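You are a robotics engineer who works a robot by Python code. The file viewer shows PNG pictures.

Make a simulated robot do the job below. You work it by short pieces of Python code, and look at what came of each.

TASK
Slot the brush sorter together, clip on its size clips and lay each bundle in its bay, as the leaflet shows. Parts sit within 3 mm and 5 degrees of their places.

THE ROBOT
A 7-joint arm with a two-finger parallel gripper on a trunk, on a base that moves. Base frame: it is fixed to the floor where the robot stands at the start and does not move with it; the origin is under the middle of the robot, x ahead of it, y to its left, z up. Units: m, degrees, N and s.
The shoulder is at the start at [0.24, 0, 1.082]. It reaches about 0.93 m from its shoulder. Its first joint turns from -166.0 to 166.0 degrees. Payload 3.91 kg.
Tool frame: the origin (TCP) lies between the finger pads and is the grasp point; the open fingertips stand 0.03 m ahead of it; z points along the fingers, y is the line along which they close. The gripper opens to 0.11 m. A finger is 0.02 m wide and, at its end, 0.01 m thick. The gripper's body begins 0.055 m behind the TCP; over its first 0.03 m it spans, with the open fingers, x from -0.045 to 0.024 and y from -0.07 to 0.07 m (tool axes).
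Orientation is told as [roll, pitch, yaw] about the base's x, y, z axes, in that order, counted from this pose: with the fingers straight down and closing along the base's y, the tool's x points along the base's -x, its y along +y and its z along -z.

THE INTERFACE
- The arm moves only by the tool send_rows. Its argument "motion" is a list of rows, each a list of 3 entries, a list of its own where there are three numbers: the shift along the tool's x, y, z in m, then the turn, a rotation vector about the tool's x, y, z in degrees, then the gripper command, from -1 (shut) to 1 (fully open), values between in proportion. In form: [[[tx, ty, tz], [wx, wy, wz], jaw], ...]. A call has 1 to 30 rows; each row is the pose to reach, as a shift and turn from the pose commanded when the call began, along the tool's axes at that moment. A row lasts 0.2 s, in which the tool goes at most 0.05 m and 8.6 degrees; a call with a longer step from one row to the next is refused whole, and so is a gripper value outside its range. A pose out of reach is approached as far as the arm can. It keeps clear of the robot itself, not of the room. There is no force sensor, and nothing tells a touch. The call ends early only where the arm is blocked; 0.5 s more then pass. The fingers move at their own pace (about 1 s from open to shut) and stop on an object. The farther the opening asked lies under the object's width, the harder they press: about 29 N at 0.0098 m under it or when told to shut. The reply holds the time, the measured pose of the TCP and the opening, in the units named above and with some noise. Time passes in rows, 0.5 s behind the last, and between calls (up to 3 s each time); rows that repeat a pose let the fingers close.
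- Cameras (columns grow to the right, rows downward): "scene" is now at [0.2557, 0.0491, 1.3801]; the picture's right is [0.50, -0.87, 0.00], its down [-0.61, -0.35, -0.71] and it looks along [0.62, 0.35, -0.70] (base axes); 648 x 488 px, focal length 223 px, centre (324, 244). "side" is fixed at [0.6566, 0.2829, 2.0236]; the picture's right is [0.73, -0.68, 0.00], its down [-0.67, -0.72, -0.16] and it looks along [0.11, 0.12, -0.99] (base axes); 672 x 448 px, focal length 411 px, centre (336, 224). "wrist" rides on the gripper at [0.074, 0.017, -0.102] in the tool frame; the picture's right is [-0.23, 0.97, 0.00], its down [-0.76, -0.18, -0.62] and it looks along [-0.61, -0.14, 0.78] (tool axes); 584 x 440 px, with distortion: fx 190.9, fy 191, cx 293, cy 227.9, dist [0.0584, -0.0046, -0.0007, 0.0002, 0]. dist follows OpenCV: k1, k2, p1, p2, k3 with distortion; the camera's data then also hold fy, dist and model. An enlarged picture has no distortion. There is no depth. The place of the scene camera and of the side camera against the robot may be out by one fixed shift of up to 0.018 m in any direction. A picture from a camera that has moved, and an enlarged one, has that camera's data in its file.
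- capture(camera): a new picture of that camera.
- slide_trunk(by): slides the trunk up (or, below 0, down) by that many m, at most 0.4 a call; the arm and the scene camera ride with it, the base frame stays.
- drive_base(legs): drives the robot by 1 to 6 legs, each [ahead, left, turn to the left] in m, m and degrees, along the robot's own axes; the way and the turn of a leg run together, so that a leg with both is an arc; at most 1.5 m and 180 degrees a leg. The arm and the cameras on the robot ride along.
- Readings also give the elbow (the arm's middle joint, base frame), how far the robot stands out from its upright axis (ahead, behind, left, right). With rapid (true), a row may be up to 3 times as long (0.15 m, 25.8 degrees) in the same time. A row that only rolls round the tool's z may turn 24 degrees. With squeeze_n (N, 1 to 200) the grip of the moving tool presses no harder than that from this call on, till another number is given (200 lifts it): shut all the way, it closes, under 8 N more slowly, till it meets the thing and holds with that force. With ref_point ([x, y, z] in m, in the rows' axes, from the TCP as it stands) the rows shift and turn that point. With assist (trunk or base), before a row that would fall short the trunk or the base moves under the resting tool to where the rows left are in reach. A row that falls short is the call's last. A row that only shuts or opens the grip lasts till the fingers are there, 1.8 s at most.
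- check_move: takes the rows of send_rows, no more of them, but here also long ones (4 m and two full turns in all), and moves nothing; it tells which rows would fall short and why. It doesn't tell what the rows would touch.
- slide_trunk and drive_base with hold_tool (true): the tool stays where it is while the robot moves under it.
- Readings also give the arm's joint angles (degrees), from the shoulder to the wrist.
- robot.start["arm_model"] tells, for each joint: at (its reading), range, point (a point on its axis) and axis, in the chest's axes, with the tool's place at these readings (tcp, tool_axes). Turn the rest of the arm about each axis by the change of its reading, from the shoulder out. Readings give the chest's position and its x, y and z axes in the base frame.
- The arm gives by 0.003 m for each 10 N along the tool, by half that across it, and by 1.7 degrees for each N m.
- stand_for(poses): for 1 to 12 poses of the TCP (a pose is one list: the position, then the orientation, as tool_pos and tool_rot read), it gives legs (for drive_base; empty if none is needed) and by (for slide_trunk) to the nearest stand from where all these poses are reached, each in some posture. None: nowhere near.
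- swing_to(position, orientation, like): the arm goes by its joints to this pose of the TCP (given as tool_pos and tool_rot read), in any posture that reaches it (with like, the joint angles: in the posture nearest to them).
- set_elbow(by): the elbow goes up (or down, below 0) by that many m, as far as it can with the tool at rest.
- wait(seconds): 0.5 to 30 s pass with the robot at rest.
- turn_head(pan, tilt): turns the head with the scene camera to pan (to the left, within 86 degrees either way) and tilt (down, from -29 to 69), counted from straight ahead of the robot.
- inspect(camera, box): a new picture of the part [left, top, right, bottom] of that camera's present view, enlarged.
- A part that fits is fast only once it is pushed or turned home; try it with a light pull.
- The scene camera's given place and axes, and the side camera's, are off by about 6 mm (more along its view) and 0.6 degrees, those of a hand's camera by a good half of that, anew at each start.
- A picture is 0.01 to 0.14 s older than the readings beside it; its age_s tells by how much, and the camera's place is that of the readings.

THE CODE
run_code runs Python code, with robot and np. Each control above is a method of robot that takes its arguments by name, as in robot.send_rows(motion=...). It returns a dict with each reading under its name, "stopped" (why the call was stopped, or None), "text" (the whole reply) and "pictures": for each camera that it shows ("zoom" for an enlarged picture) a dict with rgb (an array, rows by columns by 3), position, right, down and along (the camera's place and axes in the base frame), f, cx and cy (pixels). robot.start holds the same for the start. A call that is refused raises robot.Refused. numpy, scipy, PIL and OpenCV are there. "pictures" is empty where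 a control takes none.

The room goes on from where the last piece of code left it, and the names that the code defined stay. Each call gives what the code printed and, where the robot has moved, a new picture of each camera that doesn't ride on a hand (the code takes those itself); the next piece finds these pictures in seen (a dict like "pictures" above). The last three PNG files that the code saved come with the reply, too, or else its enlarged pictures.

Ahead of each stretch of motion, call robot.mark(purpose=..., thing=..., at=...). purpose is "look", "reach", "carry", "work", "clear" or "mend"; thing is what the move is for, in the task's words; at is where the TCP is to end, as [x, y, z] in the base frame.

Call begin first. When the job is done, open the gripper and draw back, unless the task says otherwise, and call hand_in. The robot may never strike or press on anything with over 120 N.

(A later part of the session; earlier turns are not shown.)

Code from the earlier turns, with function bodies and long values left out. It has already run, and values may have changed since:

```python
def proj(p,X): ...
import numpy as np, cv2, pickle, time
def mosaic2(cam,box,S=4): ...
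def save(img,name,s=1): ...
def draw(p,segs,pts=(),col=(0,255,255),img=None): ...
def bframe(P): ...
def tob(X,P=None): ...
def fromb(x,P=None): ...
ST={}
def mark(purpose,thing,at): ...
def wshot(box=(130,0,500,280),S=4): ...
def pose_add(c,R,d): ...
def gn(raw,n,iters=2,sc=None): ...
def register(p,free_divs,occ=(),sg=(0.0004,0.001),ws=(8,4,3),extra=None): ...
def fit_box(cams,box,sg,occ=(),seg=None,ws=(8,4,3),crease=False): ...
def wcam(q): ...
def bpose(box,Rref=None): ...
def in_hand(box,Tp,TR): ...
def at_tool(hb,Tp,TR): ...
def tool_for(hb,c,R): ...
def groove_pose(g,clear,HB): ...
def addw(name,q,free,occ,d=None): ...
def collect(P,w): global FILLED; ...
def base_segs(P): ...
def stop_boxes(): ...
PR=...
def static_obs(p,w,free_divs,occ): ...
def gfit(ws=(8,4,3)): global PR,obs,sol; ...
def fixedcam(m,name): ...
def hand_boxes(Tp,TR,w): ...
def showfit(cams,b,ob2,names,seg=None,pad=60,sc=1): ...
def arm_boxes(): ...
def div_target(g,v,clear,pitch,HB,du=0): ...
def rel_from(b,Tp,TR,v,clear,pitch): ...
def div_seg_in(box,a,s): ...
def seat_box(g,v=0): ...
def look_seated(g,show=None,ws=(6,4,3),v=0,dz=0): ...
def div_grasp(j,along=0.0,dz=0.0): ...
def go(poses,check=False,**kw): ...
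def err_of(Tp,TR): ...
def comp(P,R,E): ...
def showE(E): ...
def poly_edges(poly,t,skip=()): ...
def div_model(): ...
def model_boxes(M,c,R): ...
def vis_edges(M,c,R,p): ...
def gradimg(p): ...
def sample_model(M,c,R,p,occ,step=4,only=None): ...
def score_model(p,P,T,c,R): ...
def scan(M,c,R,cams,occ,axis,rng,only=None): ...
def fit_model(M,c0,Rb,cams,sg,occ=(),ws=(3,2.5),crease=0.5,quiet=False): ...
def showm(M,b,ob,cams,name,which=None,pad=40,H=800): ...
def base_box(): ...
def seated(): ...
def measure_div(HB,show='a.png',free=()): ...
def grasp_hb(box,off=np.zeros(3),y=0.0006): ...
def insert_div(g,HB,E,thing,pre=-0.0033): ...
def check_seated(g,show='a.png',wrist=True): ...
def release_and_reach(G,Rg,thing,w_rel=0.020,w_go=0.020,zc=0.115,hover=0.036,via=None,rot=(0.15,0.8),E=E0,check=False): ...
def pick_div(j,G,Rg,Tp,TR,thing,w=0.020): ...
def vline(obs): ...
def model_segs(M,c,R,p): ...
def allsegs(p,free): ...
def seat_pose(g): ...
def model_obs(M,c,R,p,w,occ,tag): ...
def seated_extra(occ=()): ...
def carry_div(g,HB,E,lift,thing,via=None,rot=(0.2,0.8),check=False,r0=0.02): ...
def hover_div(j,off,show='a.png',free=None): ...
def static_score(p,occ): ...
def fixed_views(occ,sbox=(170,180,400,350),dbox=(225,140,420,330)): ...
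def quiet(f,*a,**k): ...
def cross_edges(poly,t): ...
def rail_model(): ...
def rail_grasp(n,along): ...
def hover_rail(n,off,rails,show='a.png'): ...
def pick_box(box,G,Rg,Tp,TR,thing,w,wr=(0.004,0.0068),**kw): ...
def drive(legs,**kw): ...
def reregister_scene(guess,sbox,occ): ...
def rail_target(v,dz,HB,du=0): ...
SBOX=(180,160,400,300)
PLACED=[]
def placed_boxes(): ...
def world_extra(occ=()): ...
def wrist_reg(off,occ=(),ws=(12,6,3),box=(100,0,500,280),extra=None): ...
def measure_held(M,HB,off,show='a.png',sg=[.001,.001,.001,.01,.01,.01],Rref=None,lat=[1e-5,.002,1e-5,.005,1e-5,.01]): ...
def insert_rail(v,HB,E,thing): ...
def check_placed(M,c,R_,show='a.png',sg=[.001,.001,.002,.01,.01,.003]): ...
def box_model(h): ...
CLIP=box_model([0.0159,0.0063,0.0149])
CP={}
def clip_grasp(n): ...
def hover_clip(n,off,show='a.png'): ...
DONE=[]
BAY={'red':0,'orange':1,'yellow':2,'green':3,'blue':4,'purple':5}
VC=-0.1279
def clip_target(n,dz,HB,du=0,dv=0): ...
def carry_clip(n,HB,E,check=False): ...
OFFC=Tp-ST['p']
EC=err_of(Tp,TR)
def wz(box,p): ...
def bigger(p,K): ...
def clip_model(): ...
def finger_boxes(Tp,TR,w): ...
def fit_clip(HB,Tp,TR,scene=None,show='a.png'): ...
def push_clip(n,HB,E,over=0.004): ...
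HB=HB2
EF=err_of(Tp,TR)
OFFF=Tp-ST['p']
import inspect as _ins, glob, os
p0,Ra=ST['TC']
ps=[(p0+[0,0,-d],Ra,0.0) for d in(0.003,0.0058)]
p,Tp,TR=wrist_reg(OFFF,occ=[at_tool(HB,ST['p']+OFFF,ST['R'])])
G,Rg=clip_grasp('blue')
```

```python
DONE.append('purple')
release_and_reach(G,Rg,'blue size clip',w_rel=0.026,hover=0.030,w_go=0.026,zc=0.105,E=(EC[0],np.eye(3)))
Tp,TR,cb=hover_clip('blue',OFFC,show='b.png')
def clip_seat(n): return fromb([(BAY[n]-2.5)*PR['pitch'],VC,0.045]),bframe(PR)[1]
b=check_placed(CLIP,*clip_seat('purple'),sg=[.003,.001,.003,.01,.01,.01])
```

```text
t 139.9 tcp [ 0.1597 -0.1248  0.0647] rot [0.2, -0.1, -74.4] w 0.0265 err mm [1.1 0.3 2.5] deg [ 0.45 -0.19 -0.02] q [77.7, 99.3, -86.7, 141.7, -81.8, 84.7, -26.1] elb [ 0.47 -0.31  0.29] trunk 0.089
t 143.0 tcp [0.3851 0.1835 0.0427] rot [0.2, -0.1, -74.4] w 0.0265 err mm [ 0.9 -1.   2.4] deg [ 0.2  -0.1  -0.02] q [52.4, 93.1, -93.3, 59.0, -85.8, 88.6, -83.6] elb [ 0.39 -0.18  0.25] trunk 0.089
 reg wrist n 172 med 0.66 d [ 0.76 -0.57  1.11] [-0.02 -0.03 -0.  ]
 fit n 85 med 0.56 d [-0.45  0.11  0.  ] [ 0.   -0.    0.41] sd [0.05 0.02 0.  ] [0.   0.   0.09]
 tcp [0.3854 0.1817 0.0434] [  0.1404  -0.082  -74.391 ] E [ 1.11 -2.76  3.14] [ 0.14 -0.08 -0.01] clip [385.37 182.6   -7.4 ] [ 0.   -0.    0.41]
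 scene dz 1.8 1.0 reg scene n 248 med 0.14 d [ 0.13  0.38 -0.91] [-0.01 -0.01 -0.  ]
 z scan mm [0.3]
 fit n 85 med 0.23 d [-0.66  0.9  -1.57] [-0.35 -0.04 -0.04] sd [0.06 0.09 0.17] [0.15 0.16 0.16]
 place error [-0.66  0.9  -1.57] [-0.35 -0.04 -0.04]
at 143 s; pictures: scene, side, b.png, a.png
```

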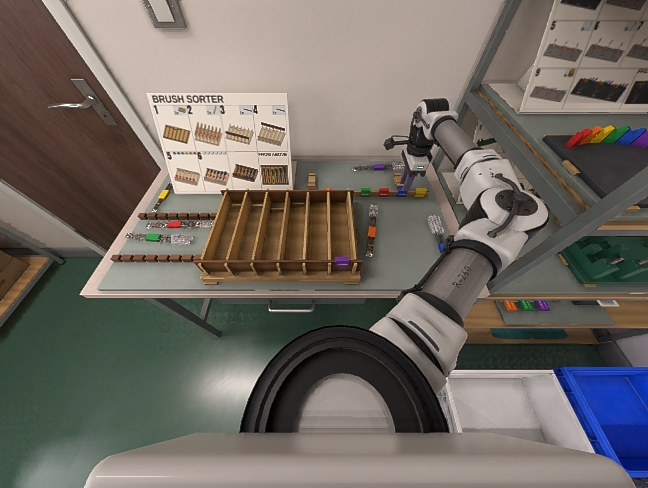

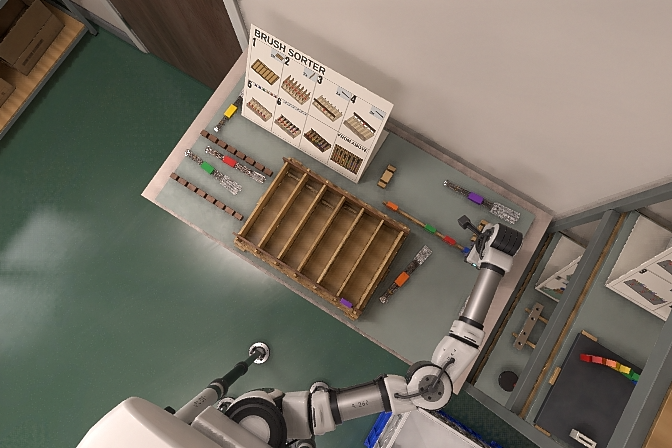

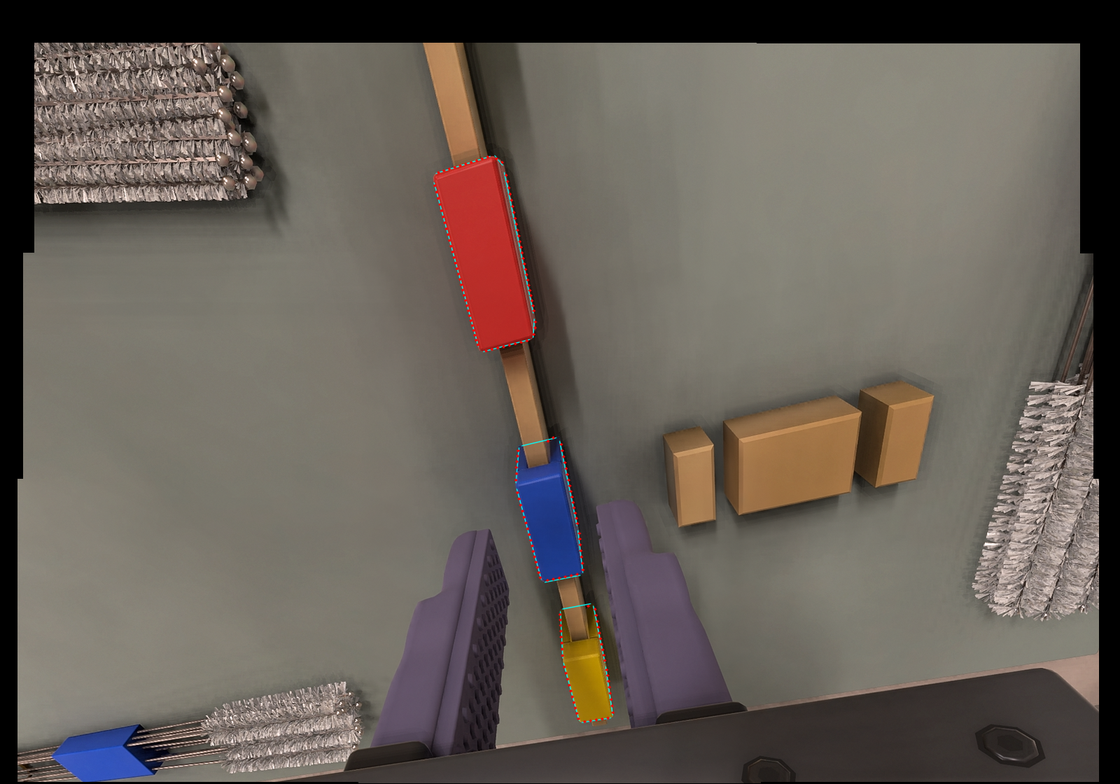

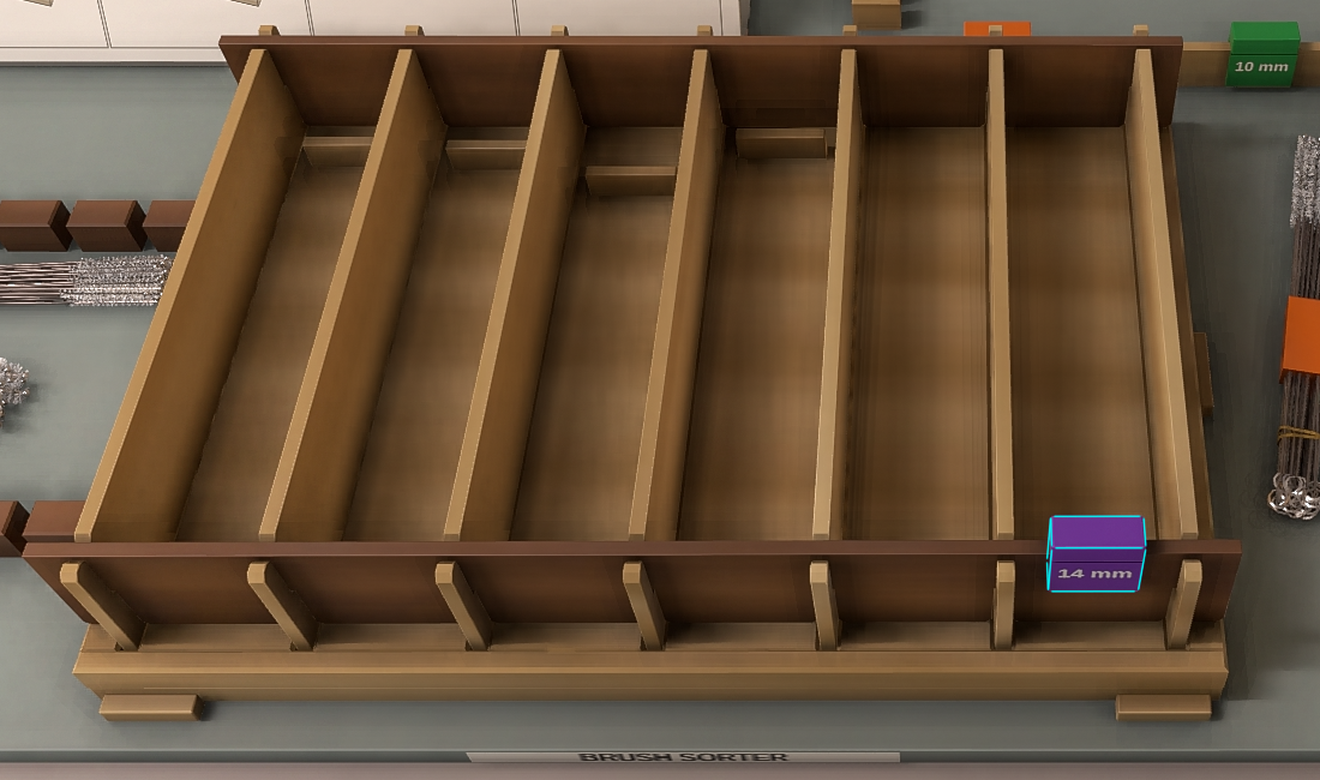

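```python
PLACED.append((CLIP,*clip_seat('purple')))
def clip_pick_carry(n,cb,Tp,TR,E):
    box=(fromb([tob(cb[0])[0],*tob(CP[n][0])[1:]]),CP[n][1],CP[n][2])
    G,Rg=clip_grasp(n);G=G+box[0]-CP[n][0]
    HB=pick_box(box,G,Rg,Tp,TR,n+' size clip',0.026,wr=(0.0095,0.014))
    HB=(np.array([HB[0][0],0.0001,HB[0][2]]),HB[1],HB[2])
    carry_clip(n,HB,E)
    p,Tp,TR=wrist_reg(OFFF,occ=[at_tool(HB,ST['p']+OFFF,ST['R'])])
    HB,b=fit_clip(HB,Tp,TR)
    print('target u',(BAY[n]-2.5)*PR['pitch']*1e3,'v',VC*1e3)
    return HB,Tp,TR,b
HB,Tp,TR,b=clip_pick_carry('blue',cb,Tp,TR,(EF[0],np.eye(3)))
save(draw(ST['Wp'],[o_[1:3] for o_ in ST['Wob']],[o_[3] for o_ in ST['Wob']]),'b.png',0.7)
```

```text
t 144.7 tcp [0.3867 0.1841 0.0125] rot [0.1, 0.0, -74.4] w 0.0123 err mm [ 2.4 -1.2  2.1] deg [ 0.24 -0.08 -0.03] q [52.1, 90.8, -94.6, 58.6, -87.0, 86.3, -83.8] elb [ 0.39 -0.18  0.24] trunk 0.089
[0.0015 0.0006 0.0206]
every row is in reach
t 148.4 tcp [ 0.0979 -0.1252  0.0893] rot [0.2, -0.1, -74.4] w 0.0123 err mm [ 0.7 -0.1  0.2] deg [ 0.35 -0.1  -0.02] q [66.8, 102.9, -82.4, 141.0, -76.2, 84.6, -15.6] elb [ 0.43 -0.25  0.32] trunk 0.089
 reg wrist n 210 med 0.15 d [ 0.25 -0.34  0.38] [ 0.01 -0.04  0.05]
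 fit n 107 med 0.37 d [ 0.7   0.05 -1.13] [-0.12  0.08  0.15] sd [0.08 0.03 0.12] [0.07 0.09 0.05]
 scan 2.0 pose [  99.01 -127.72   68.09] [0.15 0.01 0.09] in hand [-1.19  0.15 21.76] E [ 0.55 -2.81  0.77] [ 0.26 -0.07 -0.05]
target u 95.86591034867308 v -127.90000000000002
at 148 s; pictures: scene, side, a.png, b.png
```

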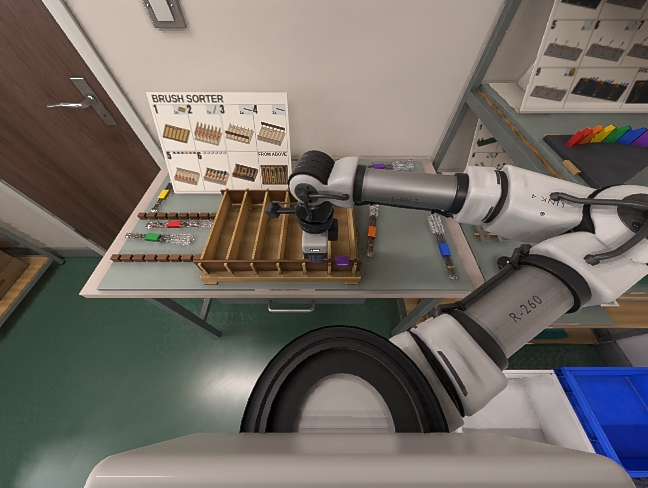

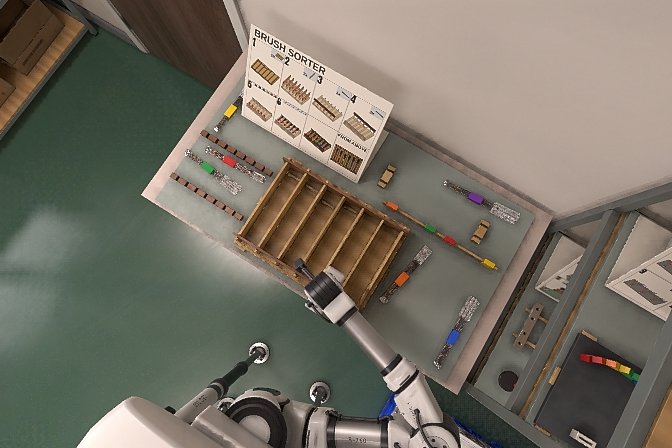

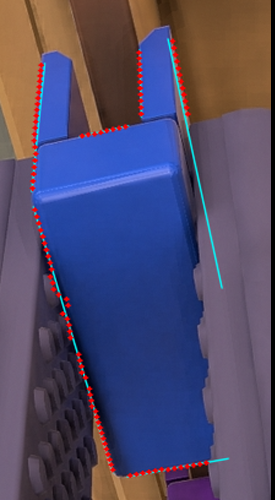

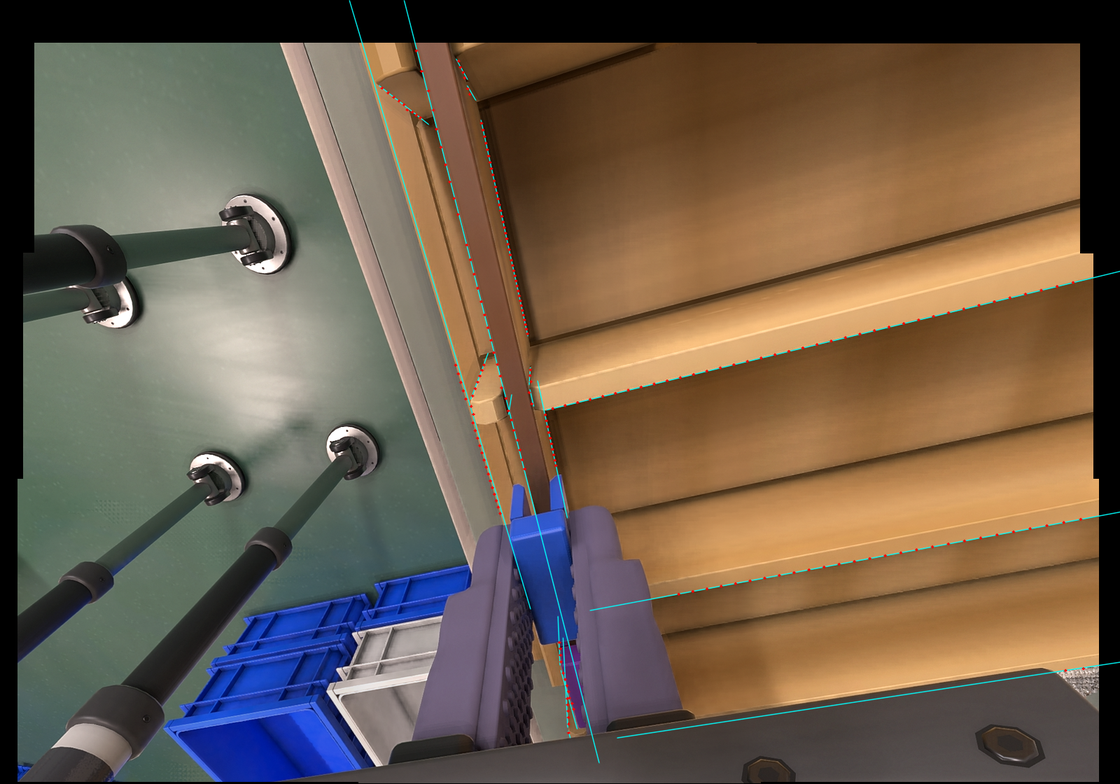

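```python
def clip_scene(HB,Tp,TR,show='b.png'):
    hb=at_tool(HB,Tp,TR);rb=hand_boxes(Tp,TR,ST['w'])+arm_boxes()+placed_boxes()+[hb]
    sc_=fixed_views(rb+seated(),sbox=SBOX)[0]
    occ=finger_boxes(Tp,TR,ST['w'])
    rng=np.arange(-0.005,0.00501,0.0001);s=scan(CLIP,hb[0],hb[1],[sc_],occ,0,rng,only=lambda A,B:abs(A[0]-B[0])<1e-4);dx=rng[s[0].argmax()]
    c=hb[0]+hb[1][:,0]*dx
    print(' scene scan',round(dx*1e3,1),'->',(tob(c)*1e3).round(2))
    uv=proj(sc_,c).astype(int);im=draw(sc_,model_segs(CLIP,c,hb[1],sc_))
    a=(slice(uv[1]-70,uv[1]+70),slice(uv[0]-110,uv[0]+110));save(np.hstack([sc_['rgb'][a],im[a]]),show,3)
    return sc_,c
sc_,c=clip_scene(HB,Tp,TR)
H2,b2_=fit_clip(HB,Tp,TR,scene=sc_)
```

```text
scene dz 0.5 0.1 reg scene n 126 med 0.12 d [ 0.08  0.51 -0.5 ] [-0.02 -0.01 -0.01]
 scene scan -5.0 -> [  94.01 -127.73   68.1 ]
 fit n 111 med 0.4 d [-0.05  0.01  0.07] [-0.05  0.07  0.03] sd [0.08 0.02 0.12] [0.07 0.09 0.05]
 scan -0.0 pose [  98.97 -127.71   68.17] [0.1  0.08 0.13] in hand [-1.14  0.16 21.69] E [ 0.55 -2.81  0.77] [ 0.26 -0.07 -0.05]
at 148 s; pictures: b.png, a.png
```

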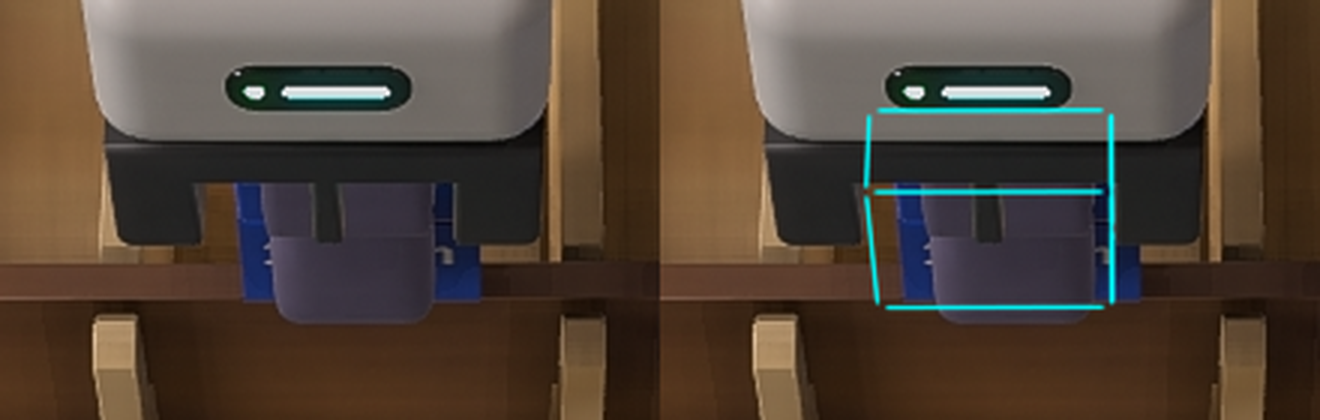

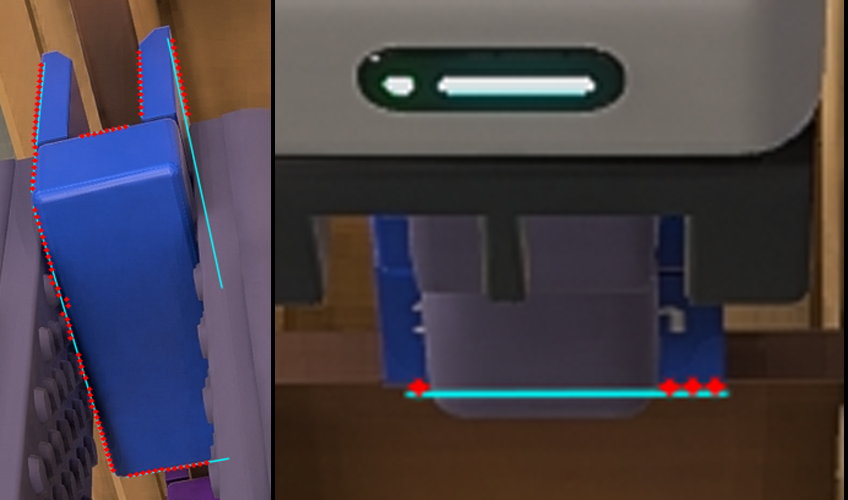

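```python
BIAS=np.array([0.0013,0,-0.0007])
def clip_finish(n,HB,Tp,TR,nxt):
    HB=(HB[0]+BIAS,HB[1],HB[2])
    push_clip(n,HB,err_of(Tp,TR),over=0.004)
    p,Tp,TR=wrist_reg(OFFF,occ=[at_tool(HB,ST['p']+OFFF,ST['R'])])
    H2,b=fit_clip(HB,Tp,TR,show='c.png')
    z=tob(b[0])[2];assert z<0.0462,z
    DONE.append(n)
    if nxt is None: return
    G,Rg=clip_grasp(nxt)
    t=release_and_reach(G,Rg,nxt+' size clip',w_rel=0.026,hover=0.030,w_go=0.026,zc=0.105,E=(EC[0],np.eye(3)),check=True);assert 'every row' in t
    release_and_reach(G,Rg,nxt+' size clip',w_rel=0.026,hover=0.030,w_go=0.026,zc=0.105,E=(EC[0],np.eye(3)))
    Tp,TR,cb=hover_clip(nxt,OFFC,show='b.png')
    check_placed(CLIP,*clip_seat(n),sg=[.003,.0005,.003,.01,.01,.01]);PLACED.append((CLIP,*clip_seat(n)))
    return Tp,TR,cb
Tp,TR,cb=clip_finish('blue',HB,Tp,TR,'green')
```

```text
t 150.0 tcp [ 0.0968 -0.1252  0.0645] rot [0.3, -0.1, -74.4] w 0.0123 err mm [1.4 0.1 3.2] deg [ 0.6  -0.09  0.07] q [65.8, 101.6, -87.0, 141.8, -80.7, 82.7, -14.4] elb [ 0.43 -0.24  0.31] trunk 0.089
 reg wrist n 212 med 0.15 d [-0.38 -0.86  0.41] [ 0.02 -0.04  0.06]
 fit n 106 med 0.35 d [ 0.35  0.05 -0.59] [0.04 0.08 0.07] sd [0.08 0.03 0.11] [0.06 0.09 0.06]
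 scan 0.9 pose [  97.28 -128.13   43.05] [0.35 0.12 0.18] in hand [-1.14  0.21 21.65] E [ 0.73 -3.2   3.41] [ 0.58 -0.03  0.05]
every row is in reach
t 151.0 tcp [ 0.097  -0.126   0.0611] rot [-0.1, -0.1, -74.3] w 0.0261 err mm [ 1.6 -0.7 -0.2] deg [ 0.2  -0.09  0.17] q [65.7, 101.5, -87.4, 141.5, -80.6, 82.7, -14.5] elb [ 0.43 -0.25  0.31] trunk 0.089
t 153.8 tcp [0.2562 0.1857 0.0412] rot [0.2, -0.1, -74.5] w 0.0261 err mm [0.2 1.2 1.1] deg [ 0.2  -0.1  -0.12] q [47.9, 94.6, -94.3, 72.1, -84.6, 87.3, -66.1] elb [ 0.37 -0.16  0.26] trunk 0.089
 reg wrist n 238 med 0.52 d [-0.05  0.97  0.45] [ 0.02 -0.    0.01]
 fit n 83 med 0.34 d [ 0.5  -0.06  0.  ] [0.   0.   0.46] sd [0.05 0.02 0.  ] [0.   0.   0.09]
 tcp [0.2569 0.183  0.0434] [  0.1955  -0.1664 -74.45  ] E [ 0.91 -1.5   3.25] [ 0.2  -0.17 -0.07] clip [258.1  182.48  -7.57] [0.   0.   0.46]
 scene dz 0.5 -0.3 reg scene n 246 med 0.13 d [ 0.14  0.36 -0.78] [-0.01 -0.01 -0.  ]
 z scan mm [-0.6]
 fit n 101 med 0.17 d [ 0.21  0.43 -1.52] [-0.3   0.04 -0.05] sd [0.06 0.07 0.14] [0.15 0.16 0.16]
 place error [ 0.21  0.43 -1.52] [-0.3   0.04 -0.05]
at 154 s; pictures: scene, side, c.png, b.png, a.png
```

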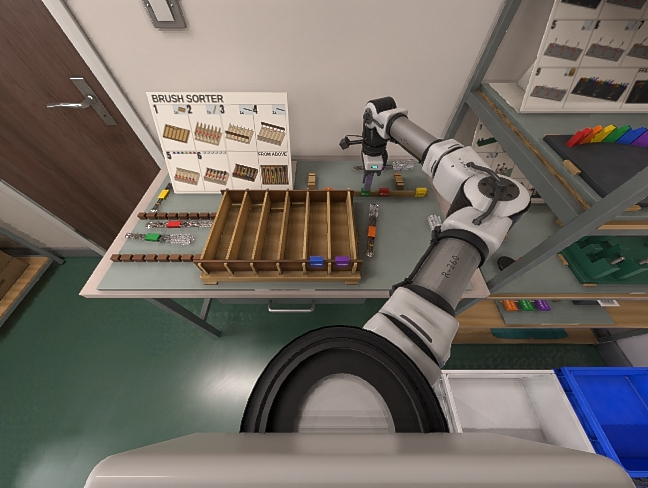

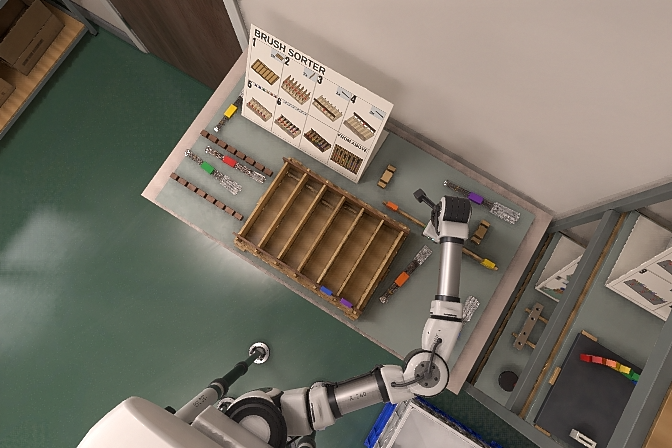

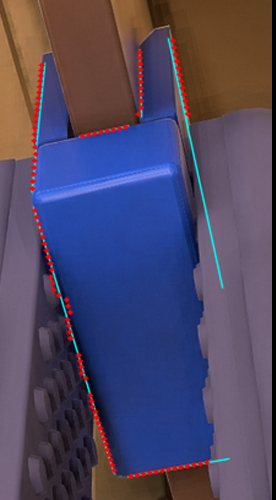

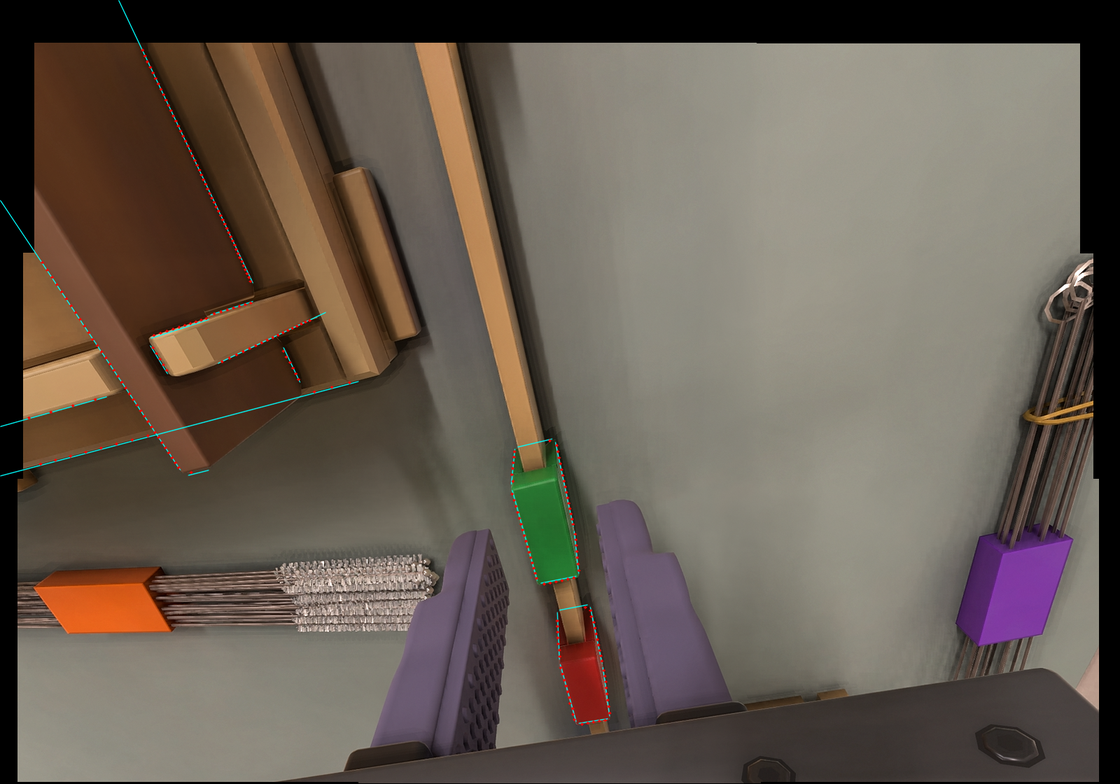

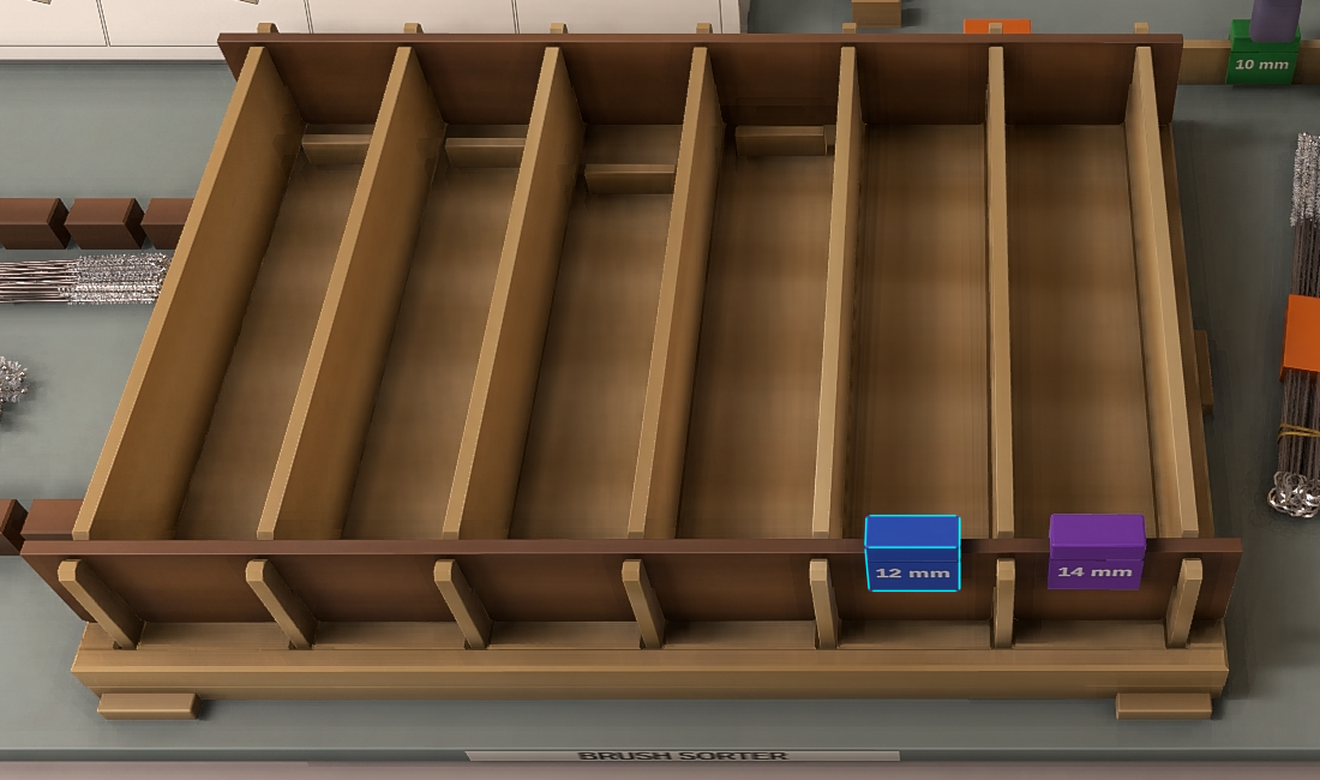

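```python
WP9=ST['Wp']
EF=(bframe(PR)[1]@np.array([0.0006,-0.0028,0.0009]),np.eye(3))
def clip_pick_carry(n,cb,Tp,TR,E):
    box=(fromb([tob(cb[0])[0],*tob(CP[n][0])[1:]]),CP[n][1],CP[n][2])
    G,Rg=clip_grasp(n);G=G+box[0]-CP[n][0]
    HB=pick_box(box,G,Rg,Tp,TR,n+' size clip',0.026,wr=(0.0095,0.014))
    HB=(np.array([HB[0][0]-0.0012,0.0001,HB[0][2]]),HB[1],HB[2])
    carry_clip(n,HB,E)
    p,Tp,TR=wrist_reg(OFFF,occ=[at_tool(HB,ST['p']+OFFF,ST['R'])])
    HB,b=fit_clip(HB,Tp,TR)
    print('target u',(BAY[n]-2.5)*PR['pitch']*1e3,'v',VC*1e3)
    return HB,Tp,TR,b
HB,Tp,TR,b=clip_pick_carry('green',cb,Tp,TR,(EF[0],np.eye(3)))
```

```text
t 155.4 tcp [0.2588 0.1837 0.0119] rot [0.3, 0.2, -74.3] w 0.0122 err mm [ 1.6 -0.3  1.8] deg [0.5  0.03 0.01] q [48.1, 92.2, -95.8, 72.2, -85.9, 84.9, -66.2] elb [ 0.37 -0.16  0.24] trunk 0.089
[0.0014 0.0006 0.0217]
every row is in reach
t 158.8 tcp [ 0.0318 -0.1249  0.0892] rot [0.0, 0.0, -74.2] w 0.0122 err mm [ 0.1  0.3 -1. ] deg [ 0.15 -0.2   0.18] q [53.7, 104.5, -83.7, 138.7, -75.7, 83.1, -5.1] elb [ 0.39 -0.19  0.33] trunk 0.089
 reg wrist n 242 med 0.48 d [ 0.09 -0.05  0.41] [-0.   -0.    0.06]
 fit n 103 med 0.37 d [-0.01  0.05 -0.01] [-0.1   0.07  0.17] sd [0.08 0.03 0.13] [0.07 0.09 0.05]
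 scan 1.1 pose [  32.74 -127.56   68.27] [ 0.08 -0.09  0.19] in hand [-0.87  0.15 21.66] E [ 0.23 -2.58 -0.33] [ 0.18 -0.16  0.03]
target u 31.955303449557693 v -127.90000000000002
at 159 s; pictures: scene, side, a.png
```

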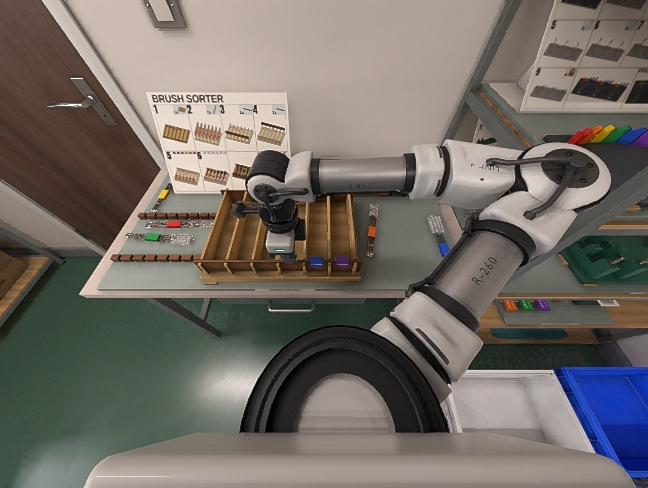

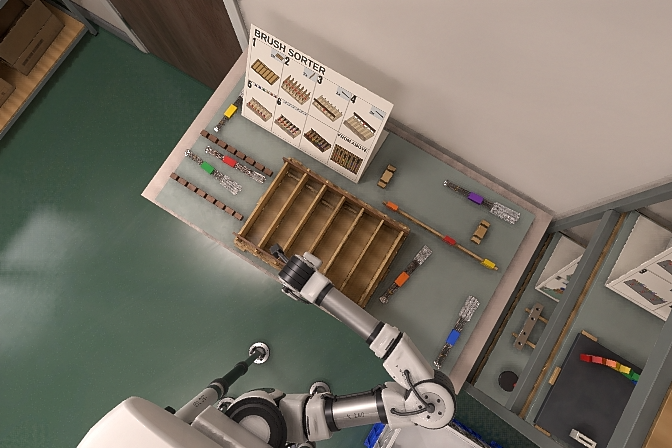

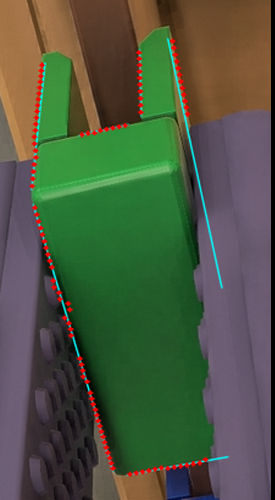

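```python
Tp,TR,cb=clip_finish('green',HB,Tp,TR,'yellow');WP10=ST['Wp']
```

```text
t 160.5 tcp [ 0.0316 -0.125   0.0642] rot [0.0, 0.3, -74.8] w 0.0122 err mm [-0.6  0.4  1.9] deg [ 0.23  0.01 -0.23] q [53.1, 103.1, -88.2, 139.3, -80.0, 81.1, -4.0] elb [ 0.39 -0.19  0.32] trunk 0.089
 reg wrist n 234 med 0.41 d [0.35 0.34 1.22] [0.01 0.04 0.06]
 fit n 105 med 0.24 d [ 0.31  0.04 -0.48] [-0.02  0.06  0.07] sd [0.08 0.02 0.11] [0.07 0.09 0.05]
 scan 0.9 pose [  33.28 -127.53   43.08] [ 0.1   0.15 -0.16] in hand [-0.78  0.2  21.43] E [ 0.38 -2.29  2.23] [ 0.3  -0.07 -0.21]
every row is in reach
t 161.5 tcp [ 0.0325 -0.1247  0.0633] rot [0.0, 0.3, -74.8] w 0.0261 err mm [0.3 0.8 1. ] deg [ 0.23  0.01 -0.23] q [53.1, 103.1, -88.3, 139.4, -80.1, 81.0, -4.0] elb [ 0.39 -0.19  0.32] trunk 0.089
t 165.2 tcp [0.4501 0.1842 0.0428] rot [0.1, 0.0, -74.3] w 0.0261 err mm [ 2.2 -0.2  2.4] deg [0.1  0.   0.08] q [51.2, 92.6, -93.3, 46.7, -85.8, 89.1, -94.7] elb [ 0.39 -0.17  0.25] trunk 0.089
 reg wrist n 51 med 0.42 d [ 0.01 -1.28  1.34] [ 0.   -0.01 -0.  ]
 fit n 85 med 0.38 d [ 0.01 -0.    0.  ] [ 0.   -0.    0.24] sd [0.05 0.02 0.  ] [0.   0.   0.09]
 tcp [0.4498 0.1818 0.0429] [  0.1368  -0.0011 -74.3191] E [ 1.84 -2.54  2.48] [ 0.14 -0.    0.06] clip [449.51 182.4   -7.28] [ 0.   -0.    0.24]
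 scene dz 0.7 -0.1 reg scene n 247 med 0.15 d [ 0.11  0.41 -0.89] [-0.01 -0.01  0.  ]
 z scan mm [-0.3]
 fit n 95 med 0.22 d [ 0.05  0.6  -1.25] [-0.34  0.09 -0.02] sd [0.07 0.07 0.14] [0.15 0.17 0.16]
 place error [ 0.05  0.6  -1.25] [-0.34  0.09 -0.02]
at 165 s; pictures: scene, side, c.png, b.png, a.png
```

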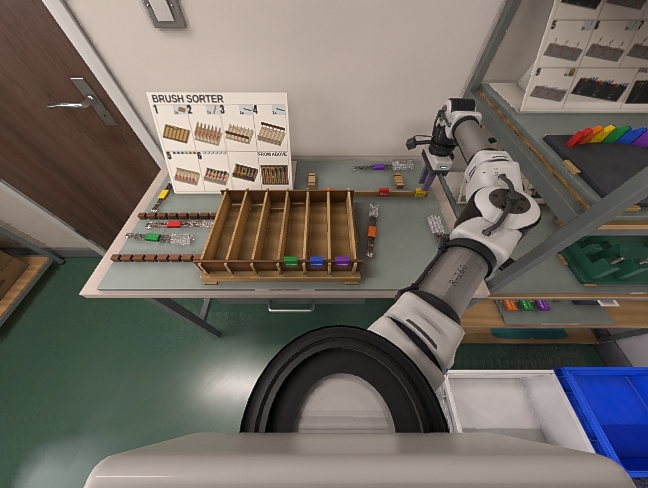

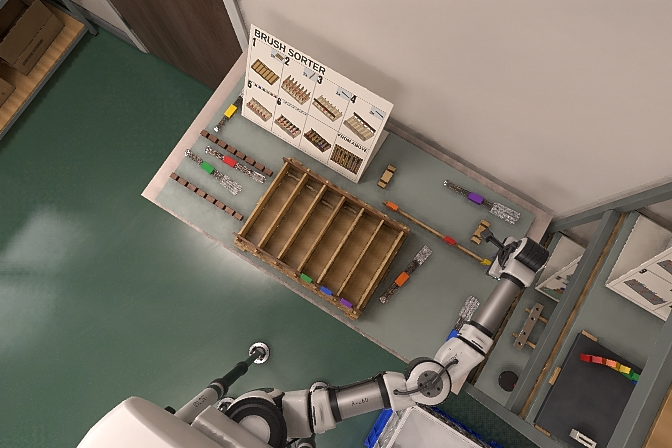

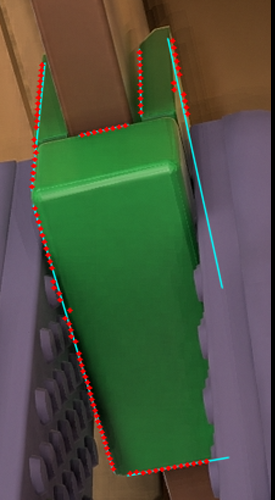

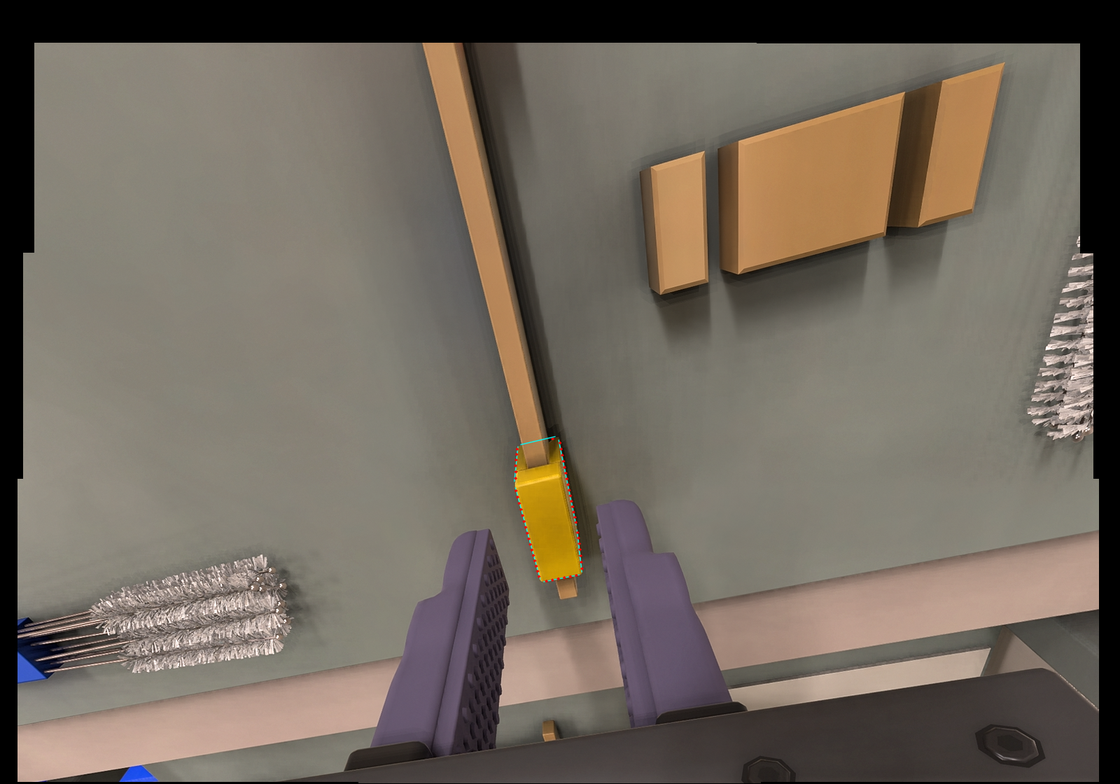

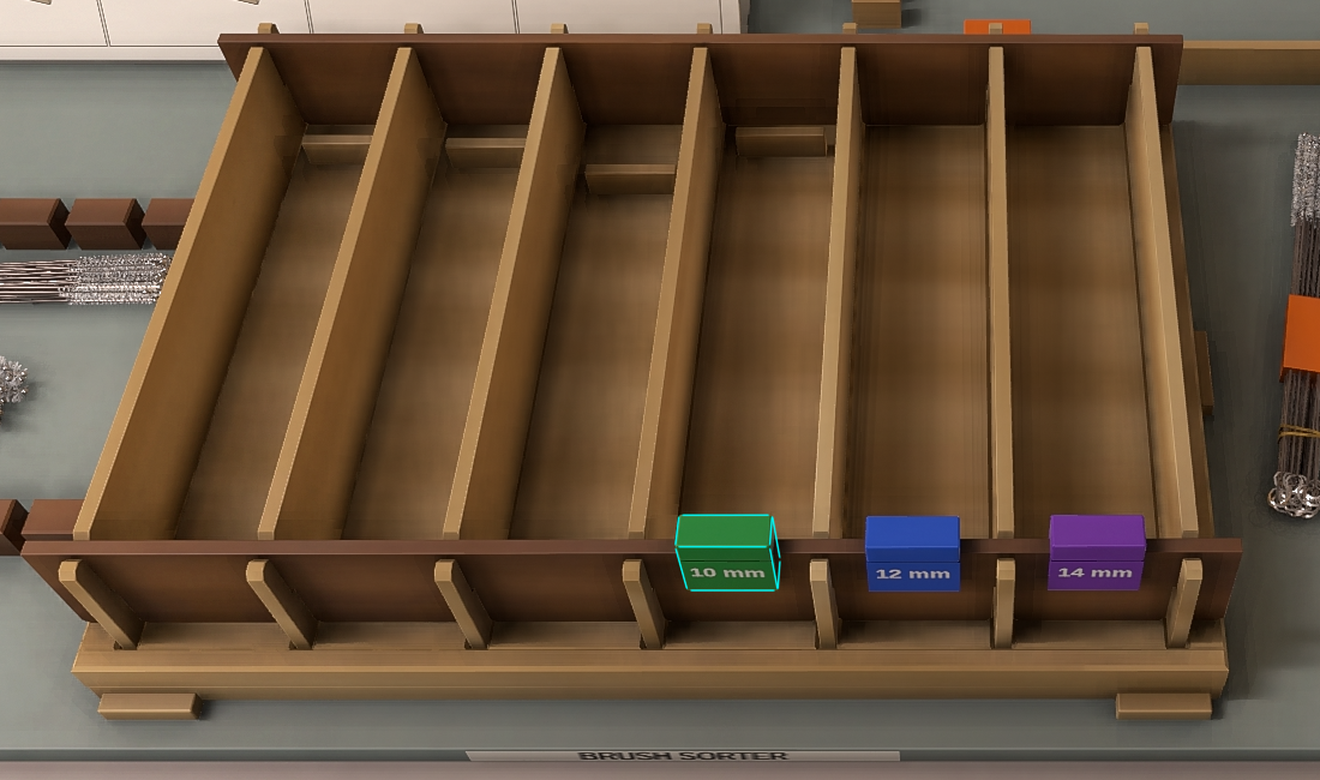

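```python
EF=(bframe(PR)[1]@np.array([0.0003,-0.0026,0.0000]),np.eye(3))
HB,Tp,TR,b=clip_pick_carry('yellow',cb,Tp,TR,(EF[0],np.eye(3)))
```

```text
t 166.8 tcp [0.4498 0.1849 0.0149] rot [0.2, 0.0, -74.7] w 0.0123 err mm [ 2.1 -0.   3.8] deg [ 0.34 -0.   -0.26] q [51.0, 90.4, -94.3, 46.5, -86.7, 86.9, -94.4] elb [ 0.39 -0.17  0.24] trunk 0.089
[-0.0001  0.0006  0.0223]
every row is in reach
t 171.0 tcp [-0.0325 -0.1255  0.0922] rot [0.3, -0.1, -74.7] w 0.0123 err mm [ 1.  -0.1  0.4] deg [ 0.45 -0.1  -0.32] q [40.8, 106.7, -85.4, 134.3, -75.1, 81.7, 3.2] elb [ 0.33 -0.14  0.34] trunk 0.089
 reg wrist n 223 med 0.23 d [ 0.03 -0.88  0.39] [ 0.    0.03 -0.01]
 fit n 104 med 1.02 d [ 0.36  0.01 -0.6 ] [-0.12  0.07  0.19] sd [0.08 0.03 0.12] [0.07 0.09 0.07]
 scan 0.2 pose [ -31.14 -128.01   69.57] [ 0.27 -0.04 -0.04] in hand [-1.83  0.11 22.86] E [ 0.52 -2.87  0.66] [ 0.39 -0.11 -0.22]
target u -31.955303449557693 v -127.90000000000002
at 171 s; pictures: scene, side, a.png
```

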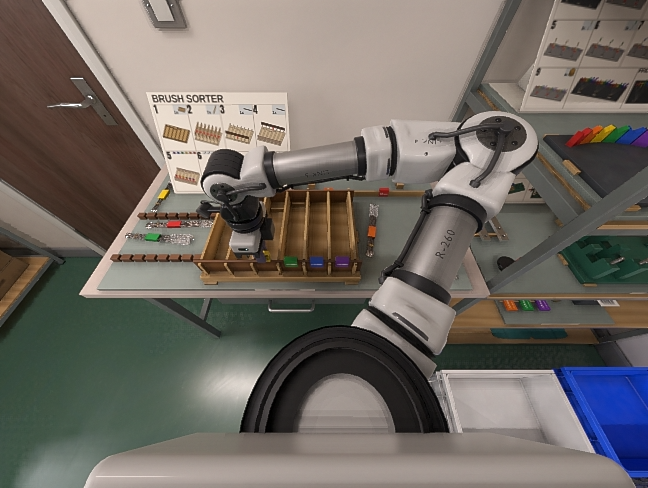

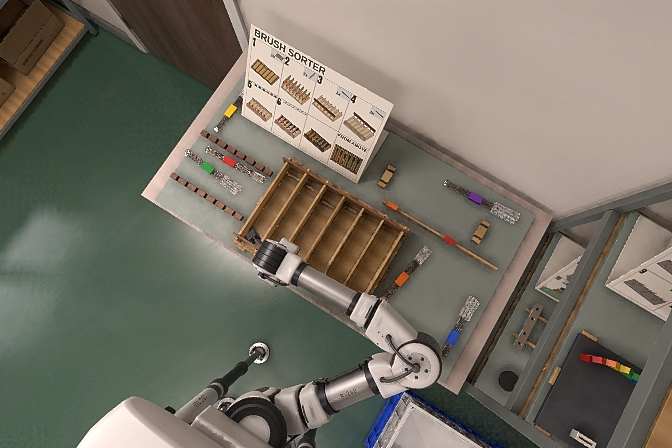

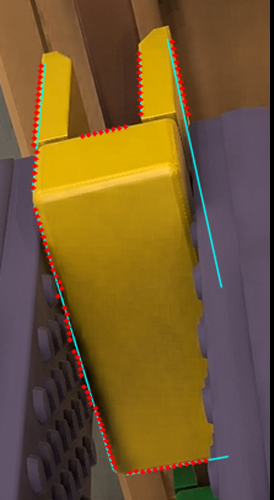

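```python
Tp,TR,cb=clip_finish('yellow',HB,Tp,TR,'orange');WP11=ST['Wp']
```

```text
t 172.8 tcp [-0.0324 -0.1243  0.0652] rot [-0.2, -0.1, -74.6] w 0.0123 err mm [0.7 0.9 2.7] deg [ 0.22 -0.14 -0.26] q [40.2, 104.9, -89.7, 134.7, -78.9, 79.8, 3.6] elb [ 0.32 -0.14  0.33] trunk 0.089
 reg wrist n 204 med 0.24 d [-0.07  0.06  1.11] [0.   0.03 0.03]
 fit n 105 med 0.5 d [ 0.39 -0.01 -0.67] [-0.04  0.06  0.01] sd [0.08 0.03 0.11] [0.07 0.09 0.06]
 scan 0.9 pose [ -29.91 -127.33   42.61] [-0.18  0.07  0.02] in hand [-1.82  0.11 22.84] E [ 1.27 -2.24  2.95] [ 0.25 -0.09 -0.22]
every row is in reach
t 173.7 tcp [-0.0321 -0.1252  0.0611] rot [-0.1, 0.0, -74.6] w 0.0261 err mm [ 0.9 -0.  -1.4] deg [ 0.32 -0.04 -0.26] q [40.1, 104.8, -90.1, 134.8, -79.3, 79.5, 3.8] elb [ 0.32 -0.14  0.33] trunk 0.089
t 176.5 tcp [0.13   0.1844 0.042 ] rot [0.3, 0.1, -74.4] w 0.0261 err mm [ 1.8 -0.   1.6] deg [ 0.3   0.1  -0.02] q [38.4, 96.0, -95.7, 76.7, -82.9, 85.5, -52.1] elb [ 0.32 -0.12  0.27] trunk 0.089
 reg wrist n 203 med 0.58 d [-0.16 -0.63  0.57] [0.02 0.02 0.06]
 fit n 84 med 0.6 d [ 0.24 -0.21  0.  ] [0.  0.  0.5] sd [0.05 0.02 0.  ] [0.  0.  0.1]
 tcp [0.1296 0.182  0.0431] [  0.3905   0.0766 -74.5052] E [ 1.37 -2.48  2.67] [ 0.39  0.08 -0.13] clip [130.01 182.26  -7.28] [0.  0.  0.5]
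 scene dz 0.6 -0.2 reg scene n 248 med 0.15 d [ 0.07  0.55 -0.92] [-0.02 -0.    0.  ]
 z scan mm [-0.6]
 fit n 103 med 0.14 d [ 0.24  0.73 -1.65] [-0.39  0.01  0.05] sd [0.07 0.06 0.13] [0.14 0.17 0.15]
 place error [ 0.24  0.73 -1.65] [-0.39  0.01  0.05]
at 177 s; pictures: scene, side, c.png, b.png, a.png
```

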